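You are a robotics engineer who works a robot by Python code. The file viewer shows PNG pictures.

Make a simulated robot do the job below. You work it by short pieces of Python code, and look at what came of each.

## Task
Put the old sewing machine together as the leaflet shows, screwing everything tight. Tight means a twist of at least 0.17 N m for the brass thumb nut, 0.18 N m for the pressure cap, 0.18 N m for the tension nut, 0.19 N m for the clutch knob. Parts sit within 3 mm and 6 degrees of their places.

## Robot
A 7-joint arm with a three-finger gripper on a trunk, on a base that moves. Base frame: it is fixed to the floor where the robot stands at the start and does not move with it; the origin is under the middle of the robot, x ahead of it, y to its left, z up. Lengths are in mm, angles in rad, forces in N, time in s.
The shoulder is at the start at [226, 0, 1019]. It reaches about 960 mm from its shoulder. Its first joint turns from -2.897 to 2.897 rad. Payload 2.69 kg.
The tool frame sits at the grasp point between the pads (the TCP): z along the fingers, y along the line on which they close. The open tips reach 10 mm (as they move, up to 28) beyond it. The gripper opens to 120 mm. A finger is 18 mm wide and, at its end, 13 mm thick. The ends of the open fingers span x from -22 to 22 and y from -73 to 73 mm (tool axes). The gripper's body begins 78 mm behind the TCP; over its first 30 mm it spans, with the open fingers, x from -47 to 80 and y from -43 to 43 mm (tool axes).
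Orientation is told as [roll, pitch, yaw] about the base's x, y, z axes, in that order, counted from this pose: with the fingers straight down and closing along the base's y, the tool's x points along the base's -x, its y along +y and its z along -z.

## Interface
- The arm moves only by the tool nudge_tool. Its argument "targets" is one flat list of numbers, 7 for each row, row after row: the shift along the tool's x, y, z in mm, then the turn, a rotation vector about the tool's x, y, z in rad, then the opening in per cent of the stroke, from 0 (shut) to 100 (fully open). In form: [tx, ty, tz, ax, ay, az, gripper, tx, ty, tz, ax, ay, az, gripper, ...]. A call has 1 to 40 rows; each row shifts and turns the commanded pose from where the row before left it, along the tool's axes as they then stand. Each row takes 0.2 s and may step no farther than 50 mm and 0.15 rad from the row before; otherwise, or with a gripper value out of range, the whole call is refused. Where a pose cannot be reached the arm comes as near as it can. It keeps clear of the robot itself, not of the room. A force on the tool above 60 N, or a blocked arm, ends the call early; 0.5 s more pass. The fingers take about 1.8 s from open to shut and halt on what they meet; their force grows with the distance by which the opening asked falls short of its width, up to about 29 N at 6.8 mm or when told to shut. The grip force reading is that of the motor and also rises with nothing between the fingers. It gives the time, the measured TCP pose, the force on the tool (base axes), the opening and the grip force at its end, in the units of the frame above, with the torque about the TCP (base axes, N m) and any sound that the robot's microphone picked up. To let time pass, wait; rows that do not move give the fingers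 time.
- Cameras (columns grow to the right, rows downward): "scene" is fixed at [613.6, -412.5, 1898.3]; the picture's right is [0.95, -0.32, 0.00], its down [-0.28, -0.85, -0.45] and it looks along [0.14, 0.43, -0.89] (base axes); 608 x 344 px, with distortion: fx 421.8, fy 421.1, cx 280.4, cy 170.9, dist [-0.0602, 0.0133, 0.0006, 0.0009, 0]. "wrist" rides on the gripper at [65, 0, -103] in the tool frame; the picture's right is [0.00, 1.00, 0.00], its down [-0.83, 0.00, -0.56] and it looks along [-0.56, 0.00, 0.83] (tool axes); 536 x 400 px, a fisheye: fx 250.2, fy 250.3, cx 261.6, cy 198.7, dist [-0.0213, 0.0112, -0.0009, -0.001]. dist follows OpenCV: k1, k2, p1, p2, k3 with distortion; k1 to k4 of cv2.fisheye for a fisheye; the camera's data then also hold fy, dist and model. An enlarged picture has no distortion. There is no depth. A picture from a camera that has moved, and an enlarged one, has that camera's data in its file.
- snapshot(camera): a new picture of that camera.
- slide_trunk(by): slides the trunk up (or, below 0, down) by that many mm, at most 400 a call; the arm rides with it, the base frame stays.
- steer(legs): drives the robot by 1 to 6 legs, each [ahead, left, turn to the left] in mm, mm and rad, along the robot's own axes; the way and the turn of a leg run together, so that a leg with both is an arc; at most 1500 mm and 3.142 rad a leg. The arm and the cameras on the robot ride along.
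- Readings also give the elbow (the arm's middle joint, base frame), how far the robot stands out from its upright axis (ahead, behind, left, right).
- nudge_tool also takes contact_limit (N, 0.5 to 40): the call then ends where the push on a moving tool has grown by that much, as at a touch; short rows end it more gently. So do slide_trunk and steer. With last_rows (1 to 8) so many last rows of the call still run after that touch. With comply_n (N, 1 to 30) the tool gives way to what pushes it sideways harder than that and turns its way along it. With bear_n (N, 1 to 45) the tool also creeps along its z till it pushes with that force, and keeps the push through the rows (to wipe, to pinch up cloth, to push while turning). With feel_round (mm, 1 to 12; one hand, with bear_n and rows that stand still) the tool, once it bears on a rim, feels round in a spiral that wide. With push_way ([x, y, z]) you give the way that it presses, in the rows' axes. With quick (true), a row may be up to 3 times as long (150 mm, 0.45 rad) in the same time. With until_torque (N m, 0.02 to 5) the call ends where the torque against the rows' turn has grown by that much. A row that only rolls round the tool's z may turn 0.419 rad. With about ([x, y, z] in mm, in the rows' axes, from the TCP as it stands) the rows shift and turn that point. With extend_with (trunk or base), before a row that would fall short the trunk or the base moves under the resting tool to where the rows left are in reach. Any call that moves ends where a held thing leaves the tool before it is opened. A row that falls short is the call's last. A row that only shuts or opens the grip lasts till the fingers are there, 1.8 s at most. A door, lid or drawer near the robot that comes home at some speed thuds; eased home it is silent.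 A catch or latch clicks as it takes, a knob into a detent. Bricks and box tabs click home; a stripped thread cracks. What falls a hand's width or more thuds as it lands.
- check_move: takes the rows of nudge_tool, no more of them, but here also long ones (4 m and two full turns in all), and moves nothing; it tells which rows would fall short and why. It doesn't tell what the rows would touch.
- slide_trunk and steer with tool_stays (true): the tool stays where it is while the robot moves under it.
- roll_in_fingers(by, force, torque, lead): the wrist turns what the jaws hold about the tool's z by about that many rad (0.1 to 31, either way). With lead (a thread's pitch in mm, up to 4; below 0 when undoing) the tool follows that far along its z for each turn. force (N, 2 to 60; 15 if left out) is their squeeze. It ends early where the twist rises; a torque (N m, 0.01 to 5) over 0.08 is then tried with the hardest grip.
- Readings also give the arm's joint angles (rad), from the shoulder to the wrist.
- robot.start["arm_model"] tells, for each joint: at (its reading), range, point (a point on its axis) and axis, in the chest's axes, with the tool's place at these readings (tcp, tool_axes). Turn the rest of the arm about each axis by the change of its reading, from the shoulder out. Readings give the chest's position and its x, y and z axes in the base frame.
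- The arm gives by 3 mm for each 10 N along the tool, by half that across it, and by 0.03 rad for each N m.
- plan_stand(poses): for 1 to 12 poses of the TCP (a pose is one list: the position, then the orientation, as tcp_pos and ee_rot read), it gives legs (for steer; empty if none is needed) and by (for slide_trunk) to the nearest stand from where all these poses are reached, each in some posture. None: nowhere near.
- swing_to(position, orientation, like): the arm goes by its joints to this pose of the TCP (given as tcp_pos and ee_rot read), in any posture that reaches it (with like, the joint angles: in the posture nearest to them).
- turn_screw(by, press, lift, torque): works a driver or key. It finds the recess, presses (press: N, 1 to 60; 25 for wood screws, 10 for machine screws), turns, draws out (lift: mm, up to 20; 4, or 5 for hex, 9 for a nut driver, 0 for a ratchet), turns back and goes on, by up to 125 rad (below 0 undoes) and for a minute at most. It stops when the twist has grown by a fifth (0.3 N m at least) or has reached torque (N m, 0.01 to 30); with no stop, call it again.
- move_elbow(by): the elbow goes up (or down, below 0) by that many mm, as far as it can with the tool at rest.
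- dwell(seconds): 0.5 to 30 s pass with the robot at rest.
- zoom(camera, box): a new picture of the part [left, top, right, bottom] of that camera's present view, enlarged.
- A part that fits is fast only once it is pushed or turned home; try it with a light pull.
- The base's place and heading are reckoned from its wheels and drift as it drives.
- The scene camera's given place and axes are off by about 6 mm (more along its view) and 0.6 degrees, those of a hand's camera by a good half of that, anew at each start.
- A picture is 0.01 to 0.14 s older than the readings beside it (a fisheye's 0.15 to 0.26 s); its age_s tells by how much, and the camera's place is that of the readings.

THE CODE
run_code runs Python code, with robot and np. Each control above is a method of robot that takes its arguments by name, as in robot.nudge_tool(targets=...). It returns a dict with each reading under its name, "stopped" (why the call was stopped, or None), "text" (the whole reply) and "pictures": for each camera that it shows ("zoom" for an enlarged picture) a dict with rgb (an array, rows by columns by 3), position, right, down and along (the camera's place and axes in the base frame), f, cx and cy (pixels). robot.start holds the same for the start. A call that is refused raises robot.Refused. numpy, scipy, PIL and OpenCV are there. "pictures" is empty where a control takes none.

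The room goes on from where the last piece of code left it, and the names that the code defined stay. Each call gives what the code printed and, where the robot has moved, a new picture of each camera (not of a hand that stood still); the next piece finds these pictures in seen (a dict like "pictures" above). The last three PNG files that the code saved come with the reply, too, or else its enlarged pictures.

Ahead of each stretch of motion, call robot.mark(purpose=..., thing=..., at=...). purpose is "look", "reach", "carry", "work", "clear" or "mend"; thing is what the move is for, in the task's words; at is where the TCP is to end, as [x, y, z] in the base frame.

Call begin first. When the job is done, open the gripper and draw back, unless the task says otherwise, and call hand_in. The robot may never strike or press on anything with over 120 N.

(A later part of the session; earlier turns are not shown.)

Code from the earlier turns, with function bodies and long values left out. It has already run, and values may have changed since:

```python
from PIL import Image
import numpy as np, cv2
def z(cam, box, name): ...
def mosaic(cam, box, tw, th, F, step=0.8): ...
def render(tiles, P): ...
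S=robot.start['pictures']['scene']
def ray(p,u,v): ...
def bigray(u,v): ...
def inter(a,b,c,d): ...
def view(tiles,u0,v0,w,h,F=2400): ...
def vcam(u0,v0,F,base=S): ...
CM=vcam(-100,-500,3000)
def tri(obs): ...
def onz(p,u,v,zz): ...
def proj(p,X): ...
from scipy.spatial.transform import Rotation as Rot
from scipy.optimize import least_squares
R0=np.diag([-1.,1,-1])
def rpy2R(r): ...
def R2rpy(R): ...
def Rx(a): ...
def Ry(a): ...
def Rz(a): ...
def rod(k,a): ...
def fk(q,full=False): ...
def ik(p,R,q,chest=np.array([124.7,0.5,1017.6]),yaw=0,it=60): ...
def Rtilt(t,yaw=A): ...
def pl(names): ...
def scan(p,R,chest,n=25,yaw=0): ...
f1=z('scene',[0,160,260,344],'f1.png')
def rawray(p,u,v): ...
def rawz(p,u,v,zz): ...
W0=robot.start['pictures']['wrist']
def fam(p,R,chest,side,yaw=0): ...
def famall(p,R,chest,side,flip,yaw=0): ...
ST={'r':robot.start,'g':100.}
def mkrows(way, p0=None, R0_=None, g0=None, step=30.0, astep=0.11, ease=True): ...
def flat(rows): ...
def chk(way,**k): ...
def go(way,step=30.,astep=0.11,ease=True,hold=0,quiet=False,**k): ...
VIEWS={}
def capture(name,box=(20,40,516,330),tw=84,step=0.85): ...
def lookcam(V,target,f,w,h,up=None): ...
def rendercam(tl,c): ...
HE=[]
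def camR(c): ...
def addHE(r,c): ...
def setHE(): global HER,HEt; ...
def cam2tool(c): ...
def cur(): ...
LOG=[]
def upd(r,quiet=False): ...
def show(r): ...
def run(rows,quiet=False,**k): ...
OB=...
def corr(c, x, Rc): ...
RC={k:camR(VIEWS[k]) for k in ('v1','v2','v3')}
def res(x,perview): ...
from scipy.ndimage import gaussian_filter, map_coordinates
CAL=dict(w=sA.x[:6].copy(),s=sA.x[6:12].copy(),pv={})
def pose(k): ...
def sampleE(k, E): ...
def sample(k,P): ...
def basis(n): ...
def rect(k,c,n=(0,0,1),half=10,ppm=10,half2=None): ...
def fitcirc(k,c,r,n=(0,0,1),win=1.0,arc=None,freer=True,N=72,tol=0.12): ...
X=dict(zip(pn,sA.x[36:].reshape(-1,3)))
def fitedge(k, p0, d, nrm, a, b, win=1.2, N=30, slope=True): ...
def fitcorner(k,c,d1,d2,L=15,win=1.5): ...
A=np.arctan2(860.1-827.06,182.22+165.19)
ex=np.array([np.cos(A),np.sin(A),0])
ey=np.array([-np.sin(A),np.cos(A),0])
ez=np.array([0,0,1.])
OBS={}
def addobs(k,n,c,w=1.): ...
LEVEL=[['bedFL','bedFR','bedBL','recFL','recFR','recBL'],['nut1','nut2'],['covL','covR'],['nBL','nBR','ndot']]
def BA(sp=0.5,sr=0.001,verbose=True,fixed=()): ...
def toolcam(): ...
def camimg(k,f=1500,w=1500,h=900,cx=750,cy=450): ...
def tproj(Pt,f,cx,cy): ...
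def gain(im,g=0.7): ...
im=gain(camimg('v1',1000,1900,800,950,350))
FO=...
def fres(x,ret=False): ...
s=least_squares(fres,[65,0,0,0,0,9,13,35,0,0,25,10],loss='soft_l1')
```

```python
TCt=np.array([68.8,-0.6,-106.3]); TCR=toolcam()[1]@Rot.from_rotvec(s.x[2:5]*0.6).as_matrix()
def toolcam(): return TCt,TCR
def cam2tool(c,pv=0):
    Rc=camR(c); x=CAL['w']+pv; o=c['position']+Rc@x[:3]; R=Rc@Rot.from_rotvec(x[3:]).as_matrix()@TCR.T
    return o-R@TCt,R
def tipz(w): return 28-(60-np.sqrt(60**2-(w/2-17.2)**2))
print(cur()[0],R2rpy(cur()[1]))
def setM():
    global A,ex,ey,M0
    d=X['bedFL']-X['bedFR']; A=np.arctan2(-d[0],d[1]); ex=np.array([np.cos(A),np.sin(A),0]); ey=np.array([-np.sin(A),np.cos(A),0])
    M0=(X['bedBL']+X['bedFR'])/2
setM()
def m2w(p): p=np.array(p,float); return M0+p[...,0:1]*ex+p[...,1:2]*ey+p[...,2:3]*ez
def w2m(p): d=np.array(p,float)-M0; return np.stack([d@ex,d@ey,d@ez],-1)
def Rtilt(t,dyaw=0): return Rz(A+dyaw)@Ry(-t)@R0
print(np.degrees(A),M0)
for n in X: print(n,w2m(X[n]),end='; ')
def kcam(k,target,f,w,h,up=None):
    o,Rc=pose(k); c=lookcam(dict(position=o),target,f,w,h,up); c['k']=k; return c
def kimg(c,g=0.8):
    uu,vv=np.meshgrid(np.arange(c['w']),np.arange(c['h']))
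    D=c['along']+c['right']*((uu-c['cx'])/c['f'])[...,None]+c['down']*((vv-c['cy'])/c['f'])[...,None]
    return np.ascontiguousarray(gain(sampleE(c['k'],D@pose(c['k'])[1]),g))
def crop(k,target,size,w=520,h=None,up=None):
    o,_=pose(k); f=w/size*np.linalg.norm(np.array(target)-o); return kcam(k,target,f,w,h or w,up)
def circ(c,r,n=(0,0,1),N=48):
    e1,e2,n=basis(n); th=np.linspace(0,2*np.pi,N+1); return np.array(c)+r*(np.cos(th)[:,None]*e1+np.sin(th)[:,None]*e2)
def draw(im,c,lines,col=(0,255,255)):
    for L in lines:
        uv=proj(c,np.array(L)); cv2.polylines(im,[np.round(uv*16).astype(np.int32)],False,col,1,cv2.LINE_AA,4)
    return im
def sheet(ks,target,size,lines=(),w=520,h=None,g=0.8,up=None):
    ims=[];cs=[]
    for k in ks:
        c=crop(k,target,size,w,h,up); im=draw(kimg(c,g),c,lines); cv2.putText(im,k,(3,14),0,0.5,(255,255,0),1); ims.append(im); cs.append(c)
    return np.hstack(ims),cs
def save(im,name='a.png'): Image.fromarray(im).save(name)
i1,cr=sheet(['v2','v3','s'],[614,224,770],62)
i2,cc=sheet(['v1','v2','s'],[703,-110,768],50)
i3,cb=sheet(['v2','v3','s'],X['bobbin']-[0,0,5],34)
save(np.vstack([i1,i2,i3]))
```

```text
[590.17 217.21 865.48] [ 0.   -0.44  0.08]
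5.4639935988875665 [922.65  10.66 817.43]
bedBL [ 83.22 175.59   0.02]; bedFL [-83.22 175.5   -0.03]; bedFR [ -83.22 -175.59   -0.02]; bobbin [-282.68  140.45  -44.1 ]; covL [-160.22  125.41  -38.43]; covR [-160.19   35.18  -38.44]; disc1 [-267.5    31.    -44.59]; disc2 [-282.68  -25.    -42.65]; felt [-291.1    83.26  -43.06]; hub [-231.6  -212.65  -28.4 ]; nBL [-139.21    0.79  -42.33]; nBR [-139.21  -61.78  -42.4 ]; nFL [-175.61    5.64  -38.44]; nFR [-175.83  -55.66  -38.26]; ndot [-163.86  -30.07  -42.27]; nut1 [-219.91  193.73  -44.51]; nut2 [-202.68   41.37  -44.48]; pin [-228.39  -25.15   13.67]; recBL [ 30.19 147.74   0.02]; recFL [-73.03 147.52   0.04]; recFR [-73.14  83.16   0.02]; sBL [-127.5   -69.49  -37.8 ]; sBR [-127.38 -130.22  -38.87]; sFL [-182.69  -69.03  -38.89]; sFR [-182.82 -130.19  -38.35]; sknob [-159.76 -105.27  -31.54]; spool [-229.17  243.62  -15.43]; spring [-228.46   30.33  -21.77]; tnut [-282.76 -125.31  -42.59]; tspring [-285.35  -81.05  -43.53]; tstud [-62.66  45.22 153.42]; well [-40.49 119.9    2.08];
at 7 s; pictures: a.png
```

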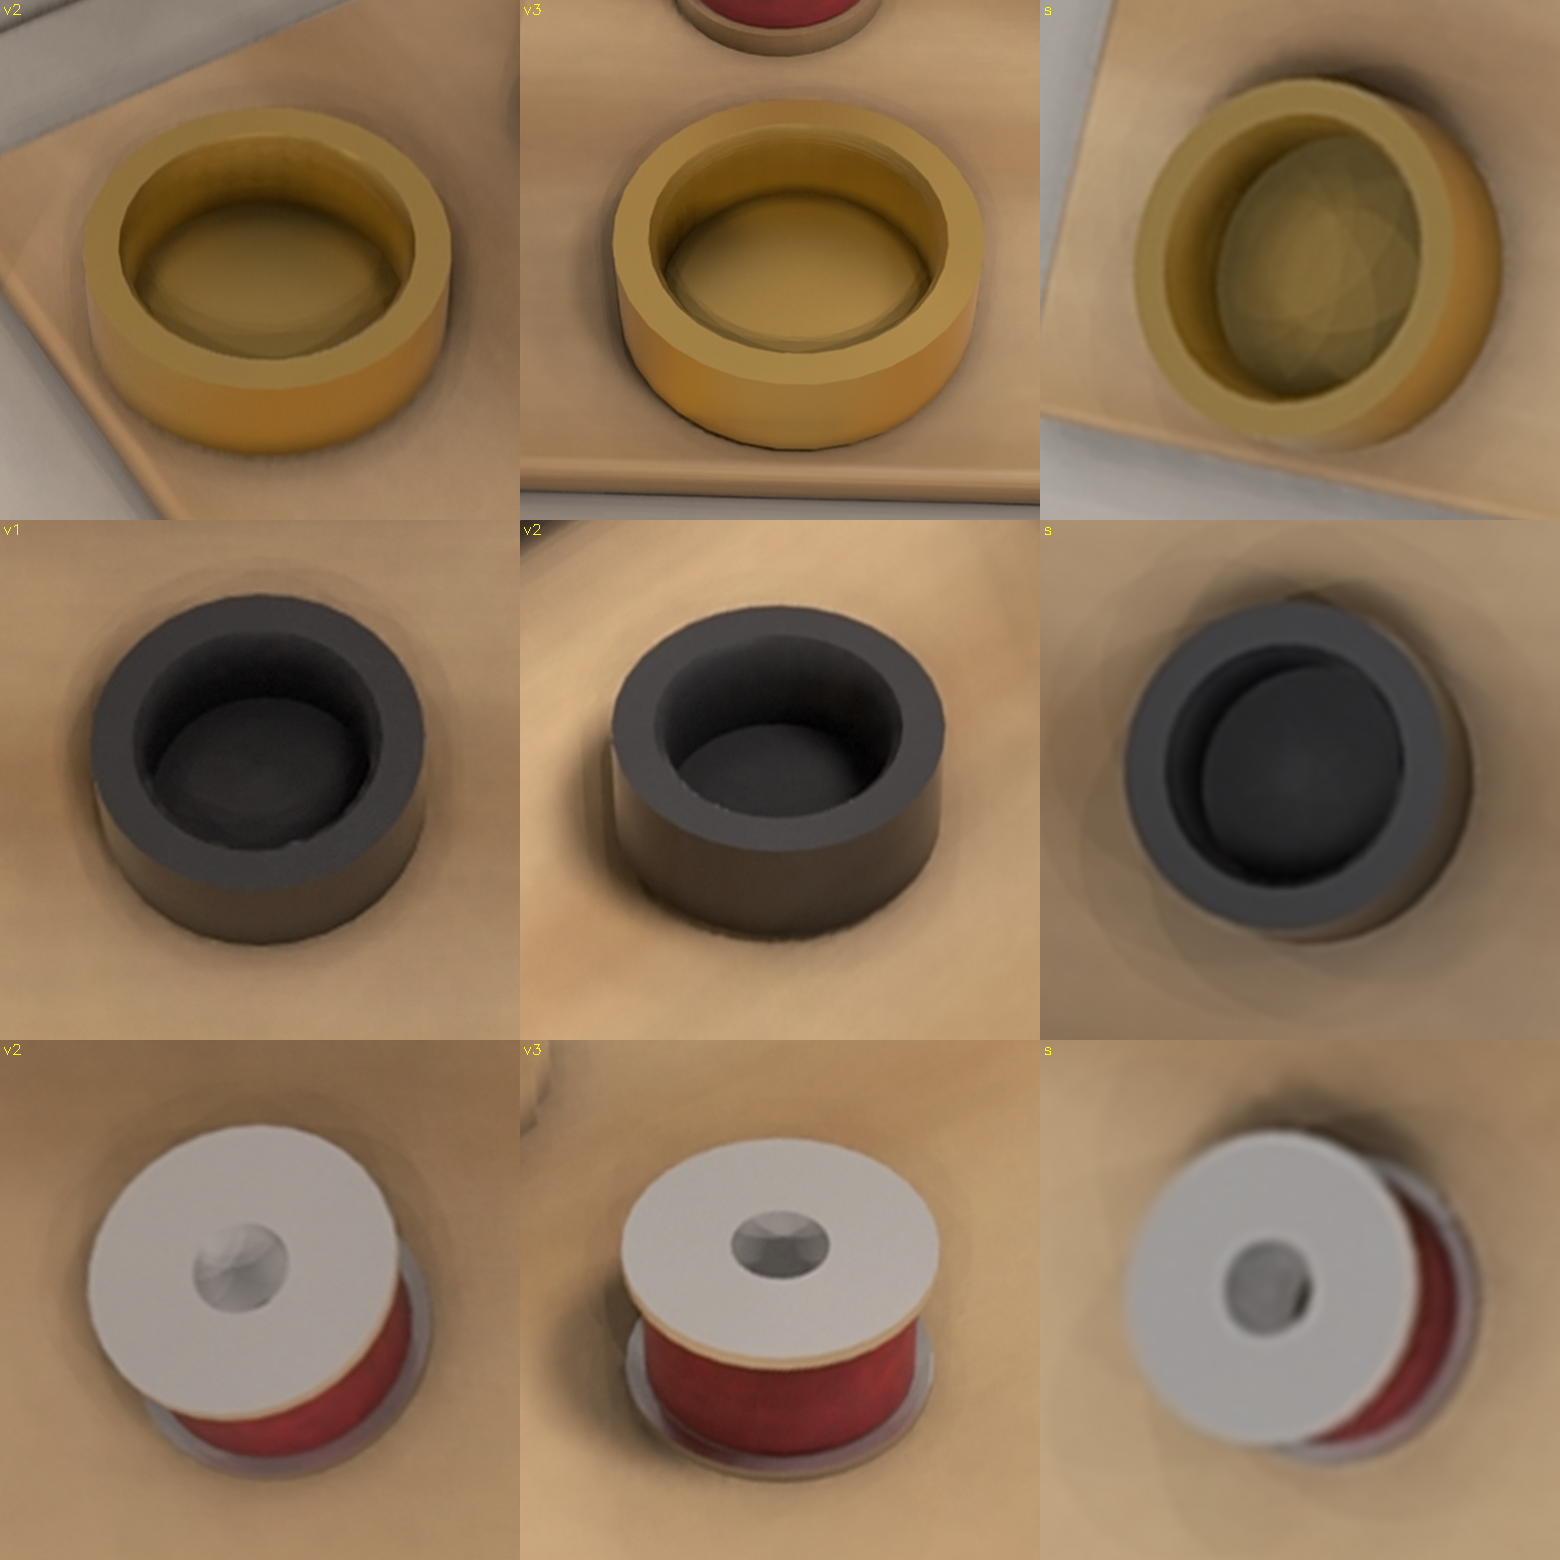

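```python
def trirays(os_,ps,ws=None):
    A_=np.zeros((3,3)); b=np.zeros(3)
    for i,(o,p) in enumerate(zip(os_,ps)):
        d=p-o; L=np.linalg.norm(d); d=d/L; M=(np.eye(3)-np.outer(d,d))*(1 if ws is None else ws[i]); A_+=M; b+=M@o
    return np.linalg.solve(A_,b)
def mcirc(ks,c,r,n=(0,0,1),win=1.5,tol=0.15,arcs=None,name=None,it=3,quiet=False):
    c=np.array(c,float)
    for i in range(it):
        fs=[fitcirc(k,c,r,n,win if i==0 else max(win/2,0.6),tol=tol,arc=(arcs or {}).get(k)) for k in ks]
        c=trirays([pose(k)[0] for k in ks],[f[0] for f in fs]); r=np.mean([f[1] for f in fs])
    if not quiet: print(name,'m',w2m(c),'r %.2f'%r,[(k,round(f[1],2),round(f[2],2),round(np.linalg.norm(f[0]-c),2)) for k,f in zip(ks,fs)])
    if name:
        X[name]=c
        for k,f in zip(ks,fs):
            if f[2]>0.6: addobs(k,name,f[0],0.7*f[2])
    return c,r
def arcdepth(k,c,r,zs,near=True,n=(0,0,1),span=50):
    e1,e2,n=basis(n); o=pose(k)[0]; v=o-c; a0=np.arctan2(v@e2,v@e1)+(0 if near else np.pi)
    th=a0+np.radians(np.linspace(-span,span,41)); d=np.cos(th)[:,None]*e1+np.sin(th)[:,None]*e2
    zz=np.arange(zs[0],zs[1],0.05); im=gaussian_filter(sample(k,c+r*d[:,None,:]+zz[None,:,None]*n),(0.5,2,0),mode='nearest')
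    g=np.linalg.norm(np.gradient(im,axis=1),axis=2).mean(0)
    pk=[j for j in range(3,len(g)-3) if g[j]==g[j-3:j+4].max()]; pk=sorted(pk,key=lambda j:-g[j])[:3]
    return [(round(float(zz[j]),2),round(float(g[j]),1)) for j in pk]
c=tri([(cr[0],(267,247)),(cr[1],(279,237)),(cr[2],(254,258))])[0]
c,ri=mcirc(['v2','v3','s'],c,17,name='race',tol=0.2); _,ro=mcirc(['v2','v3','s'],c,21,tol=0.25)
print([arcdepth(k,c,ro,(-19,-9)) for k in ('v2','v3','s')],[arcdepth(k,c,ri,(-19,-7),False) for k in ('v2','v3','s')])
c=tri([(cc[0],(258,219)),(cc[1],(258,205)),(cc[2],(245,246))])[0]
c,ri=mcirc(['v1','v2','s'],c,11.7,name='case',tol=0.2); _,ro=mcirc(['v1','v2','s'],c,15.7,tol=0.25)
print([arcdepth(k,c,ro,(-19,-9)) for k in ('v1','v2','s')],[arcdepth(k,c,ri,(-19,-7),False) for k in ('v1','v2','s')])
c,ro=mcirc(['v1','v2','v3','s'],X['bobbin'],10.2)
print([arcdepth(k,c,ro,(-19,-8)) for k in ('v1','v2','v3','s')])
wc=m2w([-43.5,115.4,-4])
i1,cw=sheet(['v2','s'],wc,80,[circ(wc,22),circ(wc-[0,0,18],22),m2w([[-73.1,147.6,-4],[-73.1,83.2,-4],[30.2,83.2,-4],[30.2,147.6,-4],[-73.1,147.6,-4]])],w=800)
i2,cw2=sheet(['v2','v3'],m2w([0,115,15]),100,[m2w([[-73.1,147.6,0],[-73.1,83.2,0],[30.2,83.2,0],[30.2,147.6,0],[-73.1,147.6,0]])],w=800)
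save(np.vstack([i1,i2]))
```

```text
race m [-287.29  239.62  -41.8 ] r 17.37 [('v2', np.float64(17.37), np.float64(0.79), np.float64(0.05)), ('v3', np.float64(17.44), np.float64(0.9), np.float64(0.04)), ('s', np.float64(17.31), np.float64(1.0), np.float64(0.08))]
None m [-287.23  239.62  -41.87] r 21.57 [('v2', np.float64(21.55), np.float64(0.96), np.float64(0.02)), ('v3', np.float64(21.6), np.float64(0.99), np.float64(0.02)), ('s', np.float64(21.54), np.float64(0.97), np.float64(0.03))]
[[(-12.9, 1.1), (-14.15, 1.1), (-11.9, 0.9)], [(-12.9, 5.5), (-13.6, 4.5), (-11.95, 1.0)], [(-12.75, 1.8), (-10.55, 0.5), (-17.3, 0.4)]] [[(-12.15, 0.6), (-11.7, 0.6), (-15.75, 0.5)], [(-12.15, 1.1), (-11.45, 1.0), (-15.1, 0.8)], [(-13.4, 1.1), (-7.4, 0.4), (-11.65, 0.4)]]
case m [-229.71  -99.37  -41.98] r 11.78 [('v1', np.float64(11.79), np.float64(0.96), np.float64(0.06)), ('v2', np.float64(11.76), np.float64(0.9), np.float64(0.04)), ('s', np.float64(11.78), np.float64(1.0), np.float64(0.03))]
None m [-229.7   -99.34  -41.99] r 15.80 [('v1', np.float64(15.82), np.float64(1.0), np.float64(0.05)), ('v2', np.float64(15.8), np.float64(1.0), np.float64(0.05)), ('s', np.float64(15.79), np.float64(0.99), np.float64(0.02))]
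[[(-12.15, 3.9), (-14.15, 0.8), (-11.0, 0.7)], [(-13.4, 4.1), (-16.15, 0.7), (-17.75, 0.5)], [(-12.3, 1.3), (-9.25, 0.3), (-18.6, 0.1)]] [[(-13.3, 0.8), (-7.35, 0.2), (-12.2, 0.2)], [(-12.9, 1.5), (-17.25, 0.4), (-18.7, 0.4)], [(-14.9, 0.6), (-7.45, 0.2), (-7.9, 0.2)]]
None m [-282.67  140.46  -44.6 ] r 10.48 [('v1', np.float64(10.54), np.float64(0.69), np.float64(0.07)), ('v2', np.float64(10.4), np.float64(1.0), np.float64(0.03)), ('v3', np.float64(10.64), np.float64(0.72), np.float64(0.11)), ('s', np.float64(10.33), np.float64(0.99), np.float64(0.12))]
[[(-10.65, 3.9), (-8.25, 2.1), (-9.55, 1.5)], [(-10.35, 2.5), (-9.15, 0.8), (-11.9, 0.5)], [(-10.75, 5.8), (-8.3, 3.1), (-9.65, 2.9)], [(-10.3, 1.8), (-8.45, 0.8), (-12.15, 0.2)]]
at 7 s; pictures: a.png
```

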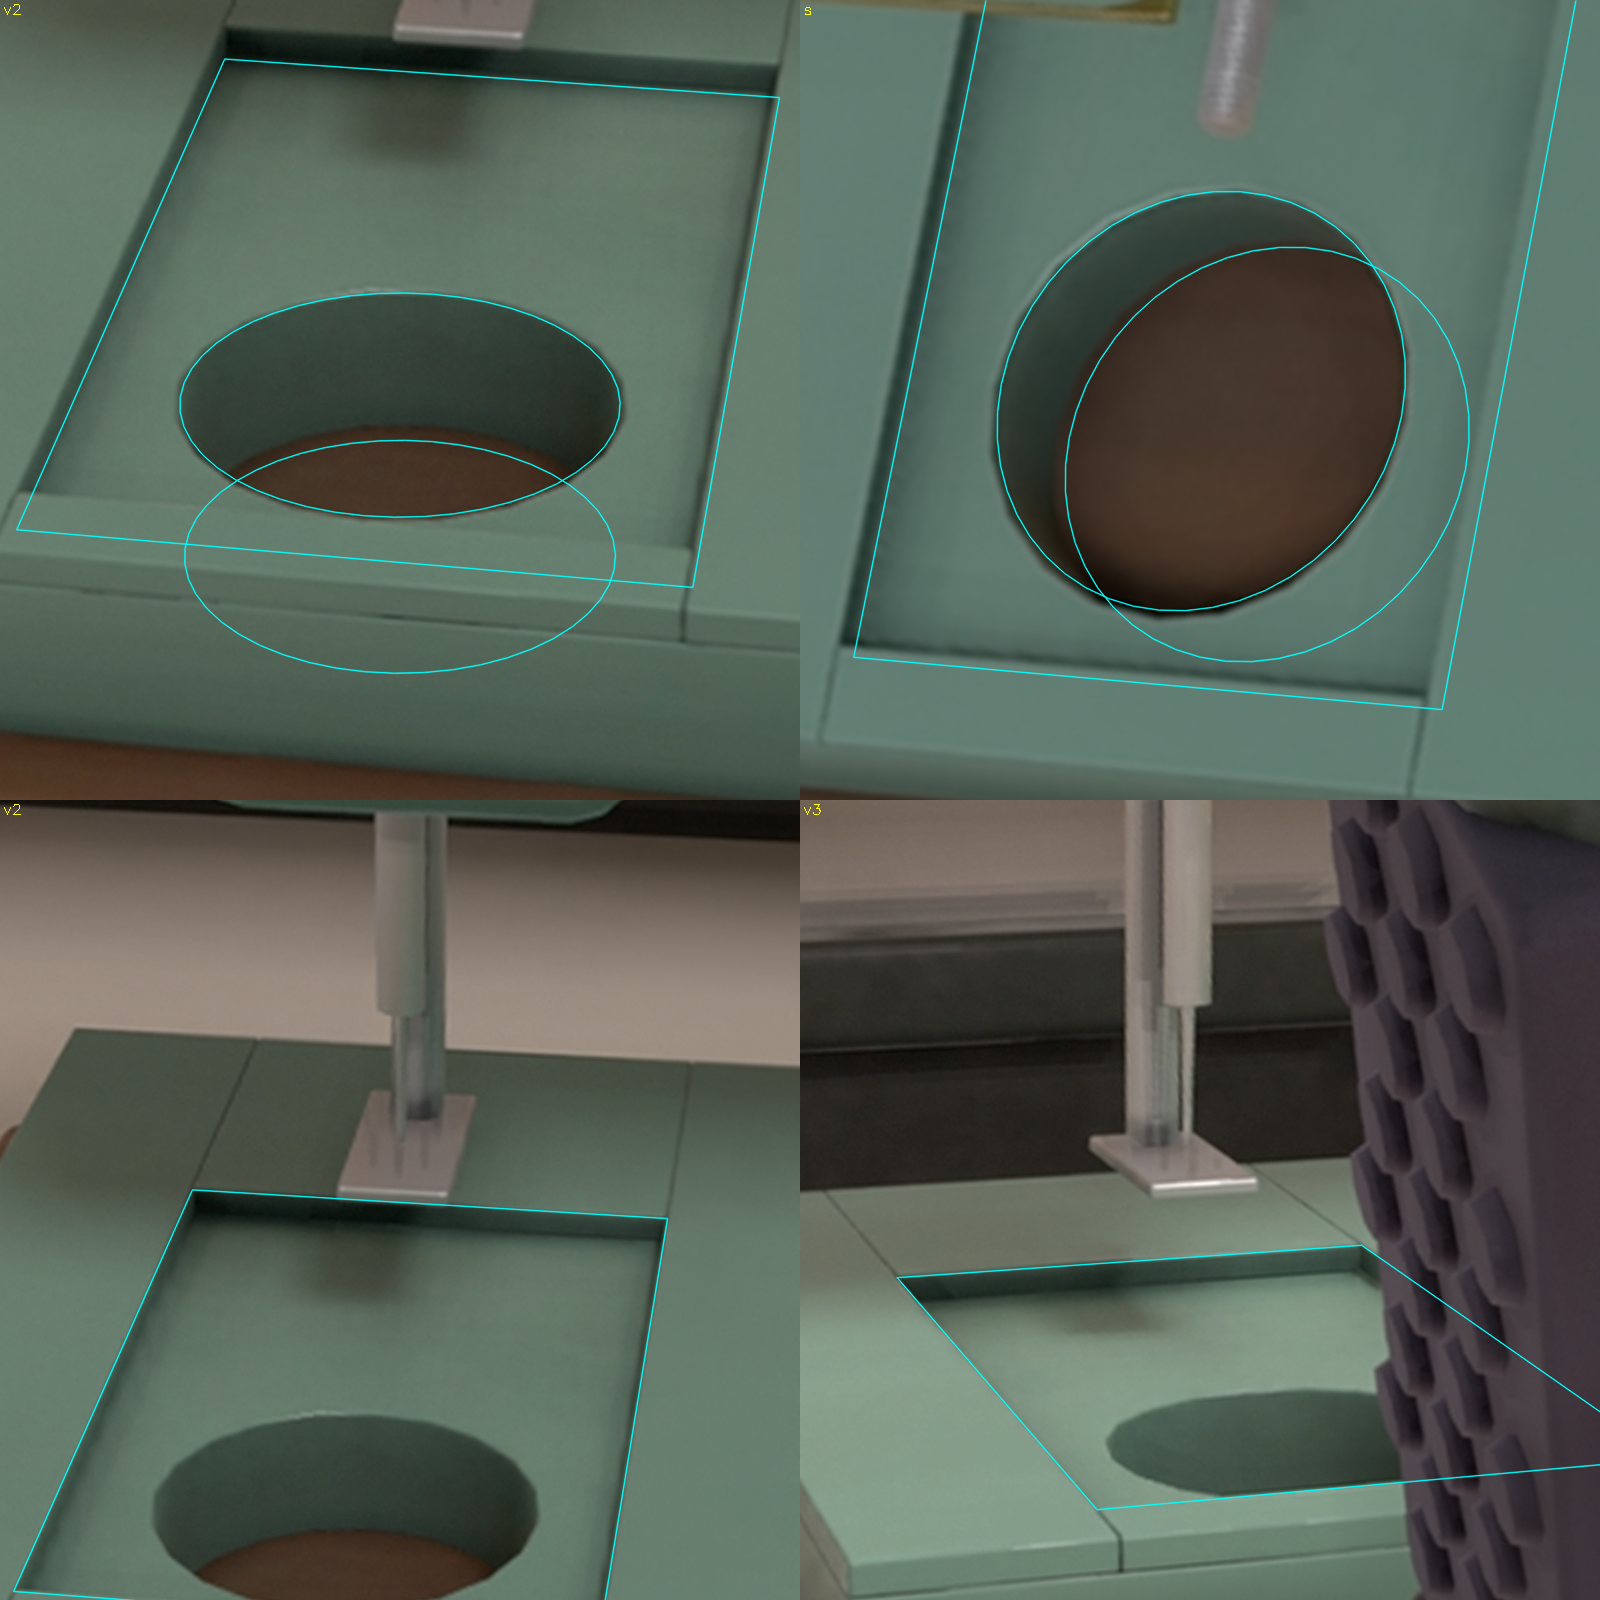

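```python
wc,wr=mcirc(['v2','s'],wc,22.3,tol=0.3,name='well',win=1.2)
print('foot',[w2m(tri([(cw2[0],a),(cw2[1],b)])[0]) for a,b in [((339,397),(353,395)),((447,399),(456,390)),((373,292),(290,337))]])
def box(x0,x1,y0,y1,z0,z1):
    c=[[x0,y0],[x1,y0],[x1,y1],[x0,y1],[x0,y0]]
    return [m2w([[*p,z0] for p in c]),m2w([[*p,z1] for p in c])]+[m2w([[*p,z0],[*p,z1]]) for p in c[:4]]
ax=lambda y,z0,z1,x=0: m2w([[x,y,z0],[x,y,z1]])
def onx(c,u,v,xm):
    d=ray(c,u,v); return w2m(c['position']+d*(xm-w2m(c['position'])[0])/(d@ex))
def ony(c,u,v,ym):
    d=ray(c,u,v); return w2m(c['position']+d*(ym-w2m(c['position'])[1])/(d@ey))
def onzm(c,u,v,zm): return w2m(onz(c,u,v,M0[2]+zm))
o,Rc=pose('s'); CM2=dict(CM,position=o,right=Rc[:,0],down=Rc[:,1],along=Rc[:,2])
for n,q in dict(tube=(402,92),stud1top=(502,278),stud1base=(497,297),stud2top=(629,496),stud2base=(622,515),boss=(719,667),shaft=(806,917)).items(): print(n,onx(CM2,*q,0))
i1,ch2=sheet(['v2','s'],m2w([0,100,120]),230,box(-29,29,88,139,58,190),w=800,h=900)
save(i1)
```

```text
well m [-43.96 115.33  -3.79] r 22.38 [('v2', np.float64(22.4), np.float64(0.97), np.float64(0.07)), ('s', np.float64(22.37), np.float64(1.0), np.float64(0.06))]
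foot [array([ -3.89, 122.07,  16.81]), array([ -2.76, 108.59,  16.59]), array([ 26.06, 122.22,  17.99])]
tube [ -0.   114.8  206.28]
stud1top [ -0.    36.86 199.78]
stud1base [ -0.    36.95 187.01]
stud2top [  0.   -53.82 200.06]
stud2base [ -0.   -53.87 186.2 ]
boss [  -0.   -117.03  193.11]
shaft [  -0.   -192.33  149.39]
at 7 s; pictures: a.png
```

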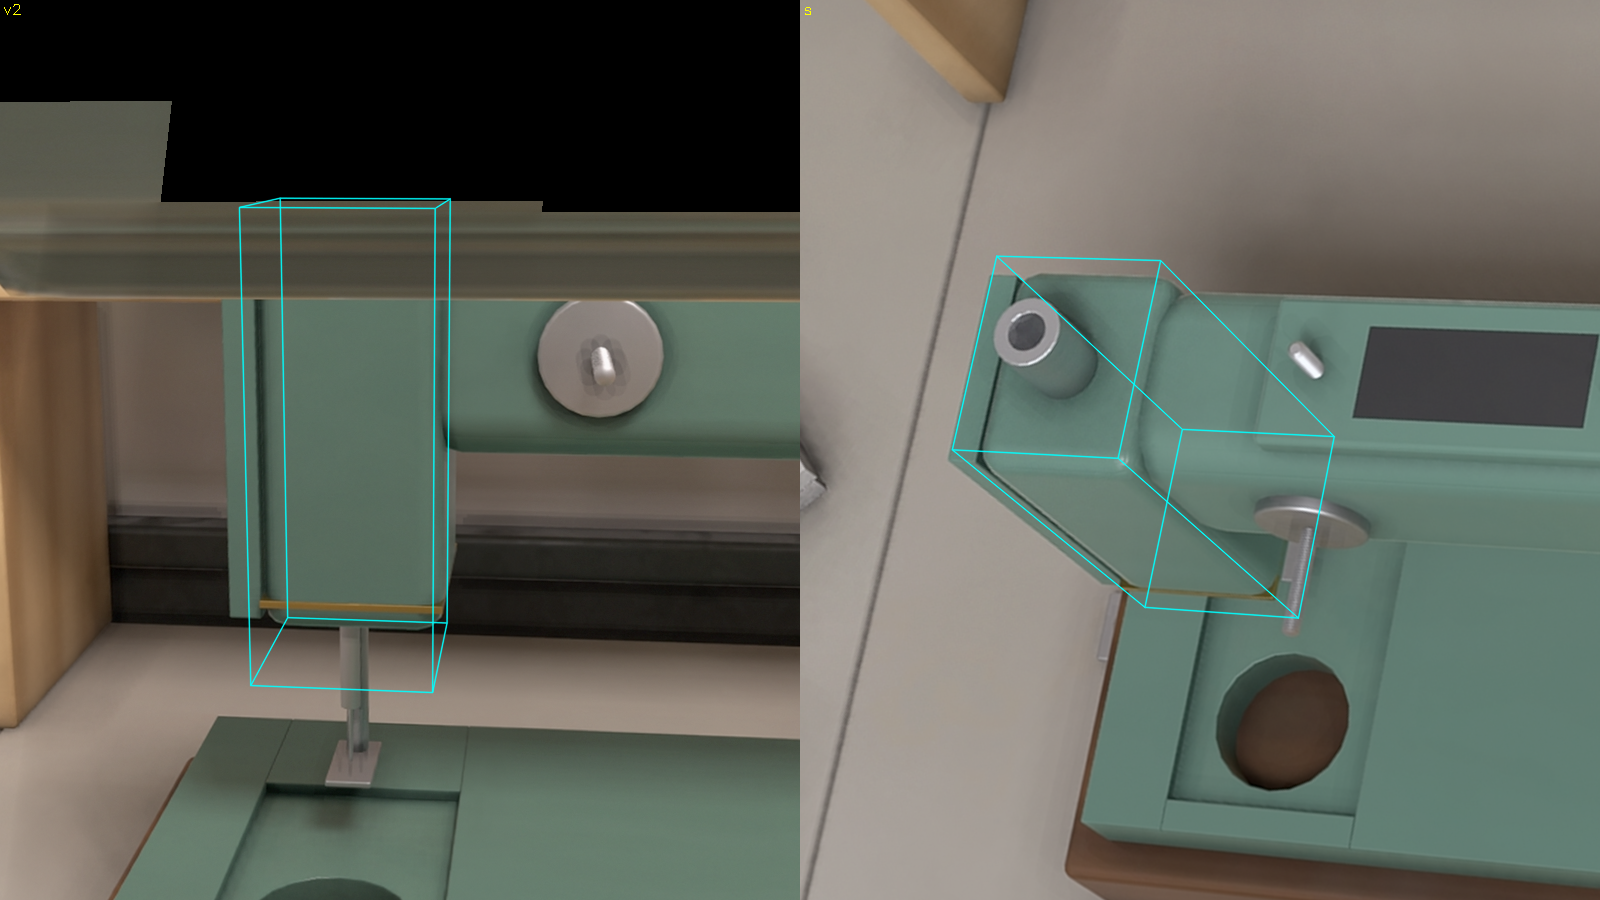

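```python
KW=dict(f=W0['f'],fy=W0['fy'],cx=W0['cx'],cy=W0['cy'],k=W0['dist'])
def fishpx(e):
    e=np.array(e,float); th=np.arctan2(np.hypot(e[...,0],e[...,1]),e[...,2]); k=KW['k']
    td=th*(1+k[0]*th**2+k[1]*th**4+k[2]*th**6+k[3]*th**8); ph=np.arctan2(e[...,1],e[...,0])
    return np.stack([KW['cx']+KW['f']*td*np.cos(ph),KW['cy']+KW['fy']*td*np.sin(ph)],-1)
def newview(name):
    c=ST['c']; VIEWS[name]=dict(tiles=[],position=c['position'],right=c['right'],down=c['down'],along=c['along'],w=ST['r']['gripper_width']); CAL['pv'].pop(name,None)
def shot(name,targets,new=True,mx=125):
    if new: newview(name)
    o,Rc=pose(name)
    for P,size in targets:
        e=(np.array(P)-o)@Rc; u,v=fishpx(e); b=max(size/np.linalg.norm(e)*250,80); n=int(np.ceil(b/mx)); t=b/n*(1.12 if n>1 else 1)
        for i in range(n):
            for j in range(n):
                x0=np.clip(u-b/2+(b-t)*(i/(n-1) if n>1 else .5),0,536-t); y0=np.clip(v-b/2+(b-t)*(j/(n-1) if n>1 else .5),0,400-t)
                VIEWS[name]['tiles'].append(robot.zoom(camera='wrist',box=[float(x0),float(y0),float(x0+t),float(y0+t)])['pictures']['zoom'])
def sshot(name,targets,new=True):
    if new: VIEWS[name]=dict(tiles=[],position=S['position'],right=S['right'],down=S['down'],along=S['along'])
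    o,Rc=pose(name); K=np.array([[S['f'],0,S['cx']],[0,S['fy'],S['cy']],[0,0,1]])
    for P in targets:
        u,v=cv2.projectPoints(((np.array(P)-o)@Rc)[None],np.zeros(3),np.zeros(3),K,S['dist'])[0][0,0]
        VIEWS[name]['tiles'].append(robot.zoom(camera='scene',box=[float(u-50),float(v-28.5),float(u+50),float(v+28.5)])['pictures']['zoom'])
def vtool(k):
    o,Rc=pose(k); R=Rc@TCR.T; return o-R@TCt,R
def circ3(k,c,rtrue,n=(0,0,1),**kw):
    # one view, known radius: place along the ray from the apparent size
    o=pose(k)[0]; c=np.array(c,float)
    for i in range(2):
        c1,r1,q=fitcirc(k,c,rtrue,n,**kw); c=o+(c1-o)*rtrue/r1
    return c,q
def pct(w): return float(np.clip((w+0.5)/1.2,0,100))
def pads(p,R,w,L=45):
    zt=tipz(w); out=[]
    for xc,sg in ((0,-1),(13,1),(-13,1)):
        out.append(p+np.array([[xc+9,sg*w/2,zt-L],[xc+9,sg*w/2,zt],[xc-9,sg*w/2,zt],[xc-9,sg*w/2,zt-L]])@R.T)
    return out
ZB=-55.0; T1=0.40; Rg=Rtilt(T1)
Pg=X['race']+ez*(-13+9.3); pg=Pg-Rg@[6.5,0,tipz(43)]
print(pg)
robot.mark(purpose='reach',thing='brass shuttle cup',at=pg.round().tolist())
r=go([(pg+[0,0,25],Rg,48,22),(pg+[0,0,3],Rg,48,10)])
shot('g1',[(X['race'],75)])
c,q=circ3('g1',X['race'],17.38,tol=0.2); p,R=vtool('g1'); print(c-X['race'],q,'in tool',R.T@(c+ez*(-3.7)-p))
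save(sheet(['g1'],c,90,[circ(c,17.38),circ(c,21.57)]+pads(p,R,r['gripper_width']),w=900)[0])
```

```text
[609.01 221.38 800.11]
t 8.1 TCP [608.4 220.1 802.6] rpy [0.0024, -0.3965, 0.0923] F [0.6, -0.3, -0.5] T [0.0, 0.0, -0.02] w 58.1 gf 0.0 stop None
  q [-1.759, 1.325, 1.457, 2.299, 1.906, 1.491, 2.559] elbow [196.2, 350.2, 936.5] chest z 1019.7
[-4.55 -0.88  3.46] 0.5555555555555556 in tool [ 9.59  0.74 25.44]
at 8 s; pictures: scene, wrist, a.png
```

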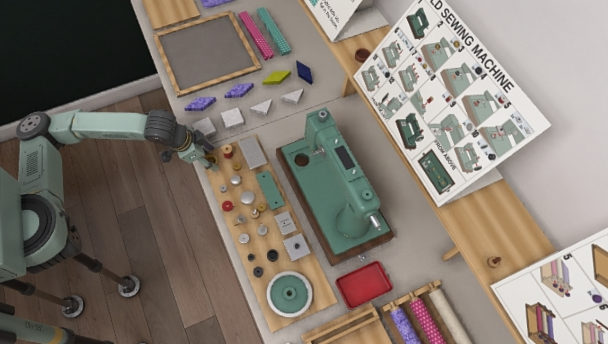

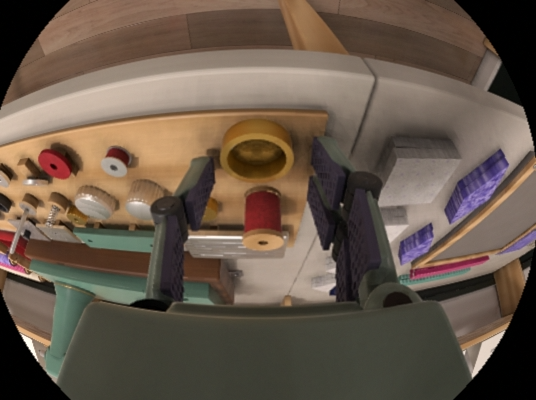

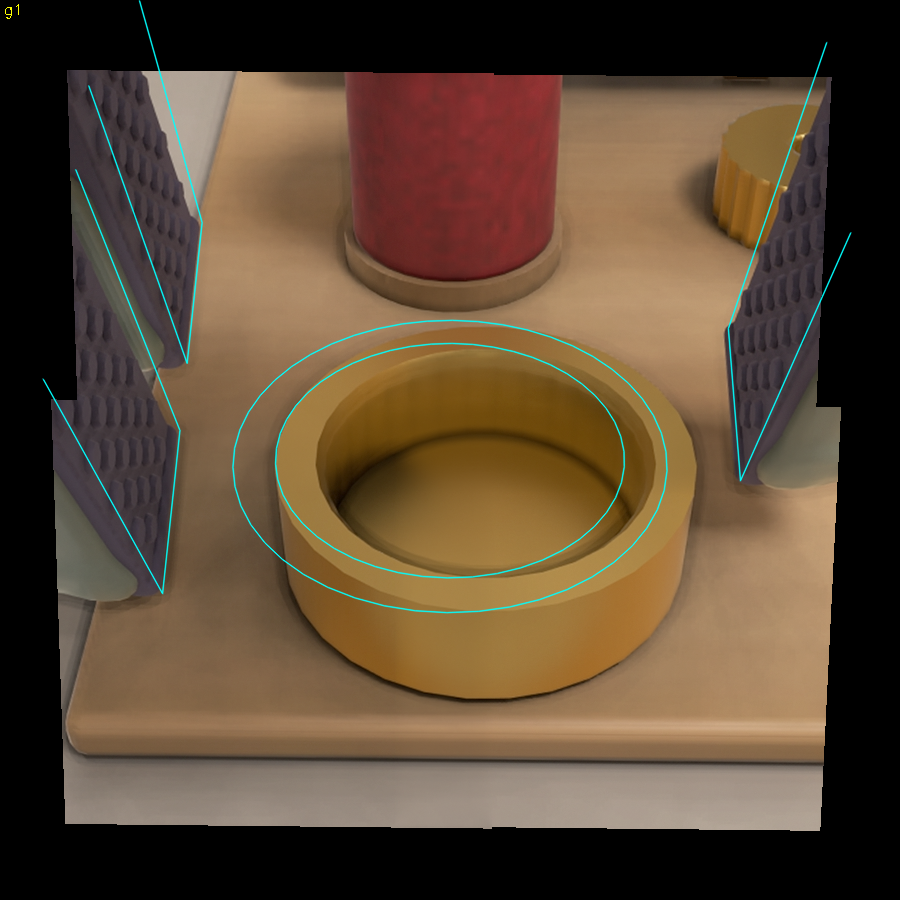

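```python
shot('g1',[(X['bobbin'],40),(X['spool'],40),(X['nut1'],30)],new=False)
L=[circ(X['race'],17.38),circ(X['race'],21.57),circ(X['spool'],3.8),circ(X['bobbin'],3.2),circ(X['nut1'],2.8)]
save(np.hstack([sheet(['g1'],X[n],s_,L,w=400)[0] for n,s_ in (('race',60),('spool',40),('bobbin',40),('nut1',40))]))
print(ST['r']['tcp_pos'],ST['r']['robot x, y, heading'],ST['c']['position'],VIEWS['g1']['tiles'][0]['position'],VIEWS['g1']['tiles'][-1]['position'])
print(robot.start['robot x, y, heading'])
for l in LOG:
    p,R=fk(np.array(l['q'])); print(l['pos']-R@HEt-p)
```

```text
[608.0, 219.0, 803.6] [2.6, 2.0, -0.001] [510.2 210.2 873.1] [510.2 210.2 873.1] [510.2 210.2 873.1]
[2.6, 2.0, -0.001]
[ 126.41    0.46 1019.67]
[ 126.38    0.5  1020.04]
at 8 s; pictures: a.png
```

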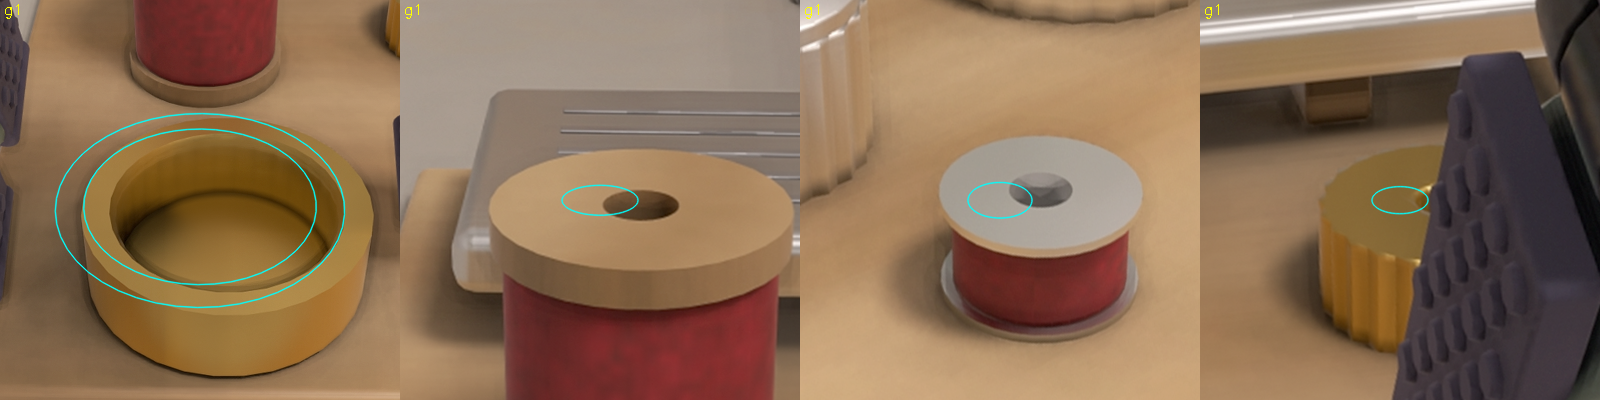

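```python
RAD=dict(race=17.38,spool=3.78,bobbin=3.17,nut1=2.81,nut2=2.83,covL=3.39,covR=3.39,ndot=2.44,disc2=2.83,hub=7.43,tnut=2.85,tspring=2.87,case=11.78,well=22.38)
def pnp(k,feats,sp=3.,sr=0.006,apply=True,quiet=False):
    # feats: list of (true point, observed ray in camera frame, weight, observed distance or None)
    V=VIEWS[k]; Rc=camR(V); base=CAL['s'] if k[0]=='s' else CAL['w']
    def f(d):
        x=base+d; o=V['position']+Rc@x[:3]; Rt=Rc@Rot.from_rotvec(x[3:]).as_matrix(); out=[d[:3]/sp,d[3:]/sr]
        for P,e,w,ds in feats:
            v=(P-o)@Rt; L=np.linalg.norm(v); out.append((v/L-e)*w/(2.5e-4+0.06/L))
            if ds is not None: out.append([(L-ds[0])/ds[1]])
        return np.concatenate(out)
    s=least_squares(f,CAL['pv'].get(k,np.zeros(6)),loss='soft_l1',f_scale=2,x_scale='jac')
    if apply: CAL['pv'][k]=s.x
    if not quiet: print('pnp',k,s.x*[1,1,1,1e3,1e3,1e3],'res',s.fun[6:].round(1))
    return s
def circfeat(k,n,win=1.0,guess=None,r=None,nrm=(0,0,1),**kw):
    r=r or RAD[n]; P=X[n]; c,r1,q=fitcirc(k,P if guess is None else guess,r,nrm,win=win,tol=0.12 if r<10 else 0.25,**kw); o,Rc=pose(k); v=(c-o)@Rc; L=np.linalg.norm(v)
    return (P,v/L,q,(L*r/r1,L*0.04/r/max(q,0.1)**2) if r>8 else None),q
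shot('g1',[(X['disc2'],30),(X['covL'],20),(X['bedFL'],40),(X['bedFR'],40),(X['case'],50),(X['ndot'],30)],new=False)
CAL['pv']['g1']=np.r_[camR(VIEWS['g1']).T@np.array([-0.5,4.3,0]),0,0,0]
fe=[]
for n in ['race','spool','bobbin','disc2','case']:
    ft,q=circfeat('g1',n,1.5); print(n,q)
    if q>0.6: fe.append(ft)
pnp('g1',fe)
d=CAL['pv']['g1']; Rc=camR(VIEWS['g1']); print('world',Rc@d[:3],Rc@d[3:]*1000)
save(np.hstack([sheet(['g1'],X[n],s_,[circ(X[n],RAD.get(n,1))],w=260)[0] for n,s_ in (('race',60),('spool',30),('bobbin',30),('disc2',30),('case',40),('bedFL',30),('bedFR',30))]))
p,R,pts,axs=fk(np.array(LOG[-1]['q']),True); o=VIEWS['g1']['position']-[126.4,0.5,1020]
J=np.vstack([np.cross(axs,o-pts).T/1000,axs.T]); print(J)
```

```text
race 0.9861111111111112
spool 1.0
bobbin 1.0
disc2 0.4861111111111111
case 0.6666666666666666
pnp g1 [ 3.85  0.49  1.41 -1.12  1.28  0.55] res [ 0.  -0.2 -0.   1.3  0.4  0.2 -0.  -0.4  0.3 -0.3  0.1 -0.3  0.1 -2.1]
world [ 1.06  3.97 -0.37] [ 1.27 -1.    0.76]
[[ 0.21 -0.03 -0.09 -0.12  0.07 -0.13 -0.01]
 [-0.28  0.14 -0.1  -0.29  0.12  0.06  0.06]
 [ 0.    0.15 -0.31  0.05 -0.    0.01  0.  ]
 [ 0.    0.98 -0.18  0.16  0.85  0.43  0.38]
 [ 0.    0.19  0.95 -0.22 -0.48  0.88  0.04]
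 [-1.    0.   -0.24 -0.96  0.24  0.21 -0.92]]
at 8 s; pictures: a.png
```

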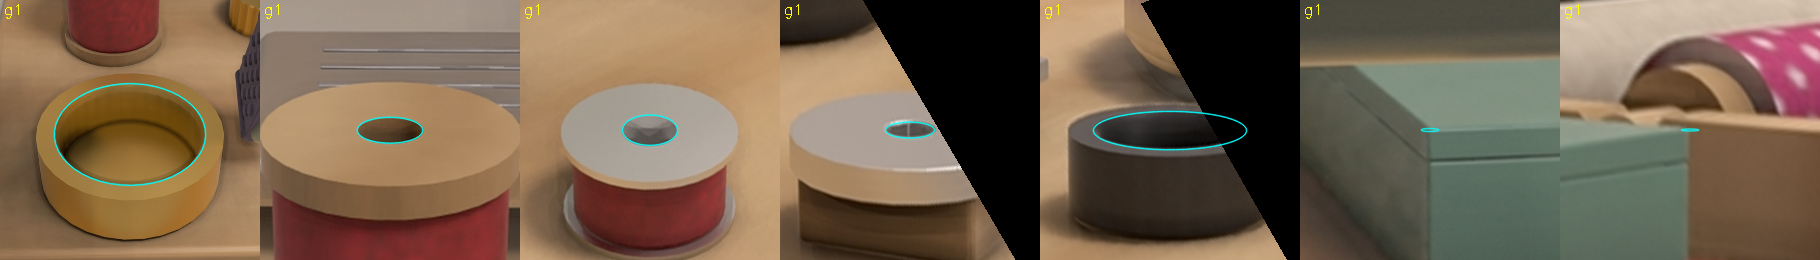

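```python
f1b=robot.zoom(camera='scene',box=[0,160,260,344])['pictures']['zoom']
def shift(a,b,bx):
    l,t,r_,bt=bx; ga=cv2.cvtColor(a,cv2.COLOR_RGB2GRAY).astype(np.float32); gb=cv2.cvtColor(b,cv2.COLOR_RGB2GRAY).astype(np.float32)
    wm=np.array([[1,0,l],[0,1,t]],np.float32); cc,wm=cv2.findTransformECC(ga[t:bt,l:r_].copy(),gb,wm,cv2.MOTION_TRANSLATION); return np.round([wm[0,2]-l,wm[1,2]-t,cc],2)
for n,bx in dict(chest=(15,185,100,245),chesttop=(30,10,100,60),foot1=(182,252,226,294),foot2=(288,210,330,252),leg=(110,285,200,340),board=(470,60,560,130)).items():
    try: print(n,shift(f1['rgb'],f1b['rgb'],bx))
    except Exception as e: print(n,'fail')
save(np.vstack([f1['rgb'],f1b['rgb']]))
```

```text
chest [-1.23 -0.33  0.99]
chesttop [-1.11 -0.92  0.99]
foot1 [-0.01 -0.    1.  ]
foot2 [ 0.05 -0.12  0.99]
leg [-0.4  -0.21  0.99]
board [-0.12 -0.24  0.84]
at 8 s; pictures: a.png
```

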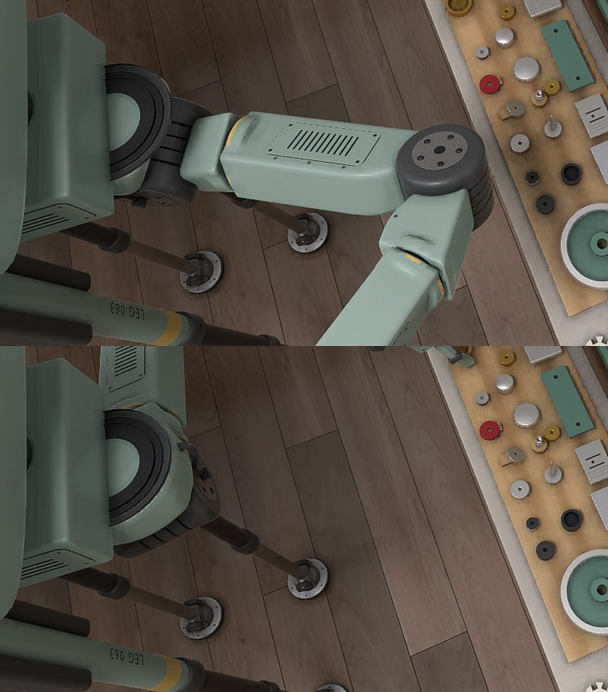

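```python
print(ST['c']['age_s'],[VIEWS[k]['tiles'][0]['age_s'] for k in ('v1','v2','v3','g1')])
r=upd(robot.dwell(seconds=0.5))
shot('g2',[(X['race'],70),(X['bobbin'],40),(X['spool'],40),(X['bedFL'],40),(X['bedFR'],40)])
CAL['pv']['g2']=CAL['pv']['g1'].copy()
def cornfeat(k,n,win=1.5):
    c,q=fitcorner(k,X[n],*{'FL':(ex,-ey),'FR':(ex,ey),'BL':(-ex,-ey),'BR':(-ex,ey)}[n[-2:]],win=win); o,Rc=pose(k); v=(c-o)@Rc
    return (X[n],v/np.linalg.norm(v),0.6*q,None),q
for k in ('g1','g2'):
    fe=[circfeat(k,n)[0] for n in ['race','spool','bobbin']]+[cornfeat(k,'bedFL')[0]]
    pnp(k,fe); print(VIEWS[k]['position'],pose(k)[0],vtool(k)[0])
```

```text
0.182 [0.208, 0.184, 0.183, 0.182]
t 8.6 TCP [608.3 220.  802.7] rpy [0.0022, -0.3966, 0.0924] F [0.3, 0.2, -0.4] T [-0.03, 0.04, -0.04] w 58.1 gf 0.1 stop None
  q [-1.759, 1.325, 1.456, 2.299, 1.906, 1.491, 2.559] elbow [196.2, 350.2, 936.5] chest z 1019.7
  | mean force: [0.15, -0.08, -0.19]
pnp g1 [ 3.78  0.27  1.39 -2.28  1.72 -0.41] res [ 0.2  0.2  0.   1.4  0.   0.2 -0.  -0.5 -0.4 -0.4  0.7  0.1  0.1]
[510.2 210.2 873.1] [505.34 213.47 873.49] [609.47 224.19 802.26]
pnp g2 [ 3.46 -1.45  1.38 -7.37  0.87  0.96] res [-0.1 -0.2 -0.   1.7  1.6  2.6 -0.5 -0.3 -0.3 -0.2  0.3 -0.1  0.1]
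[510.1 210.1 873.2] [504.31 212.95 872.16] [608.82 223.59 801.46]
at 9 s; pictures: scene, wrist, 186_zoom.png, 187_zoom.png, 188_zoom.png
```

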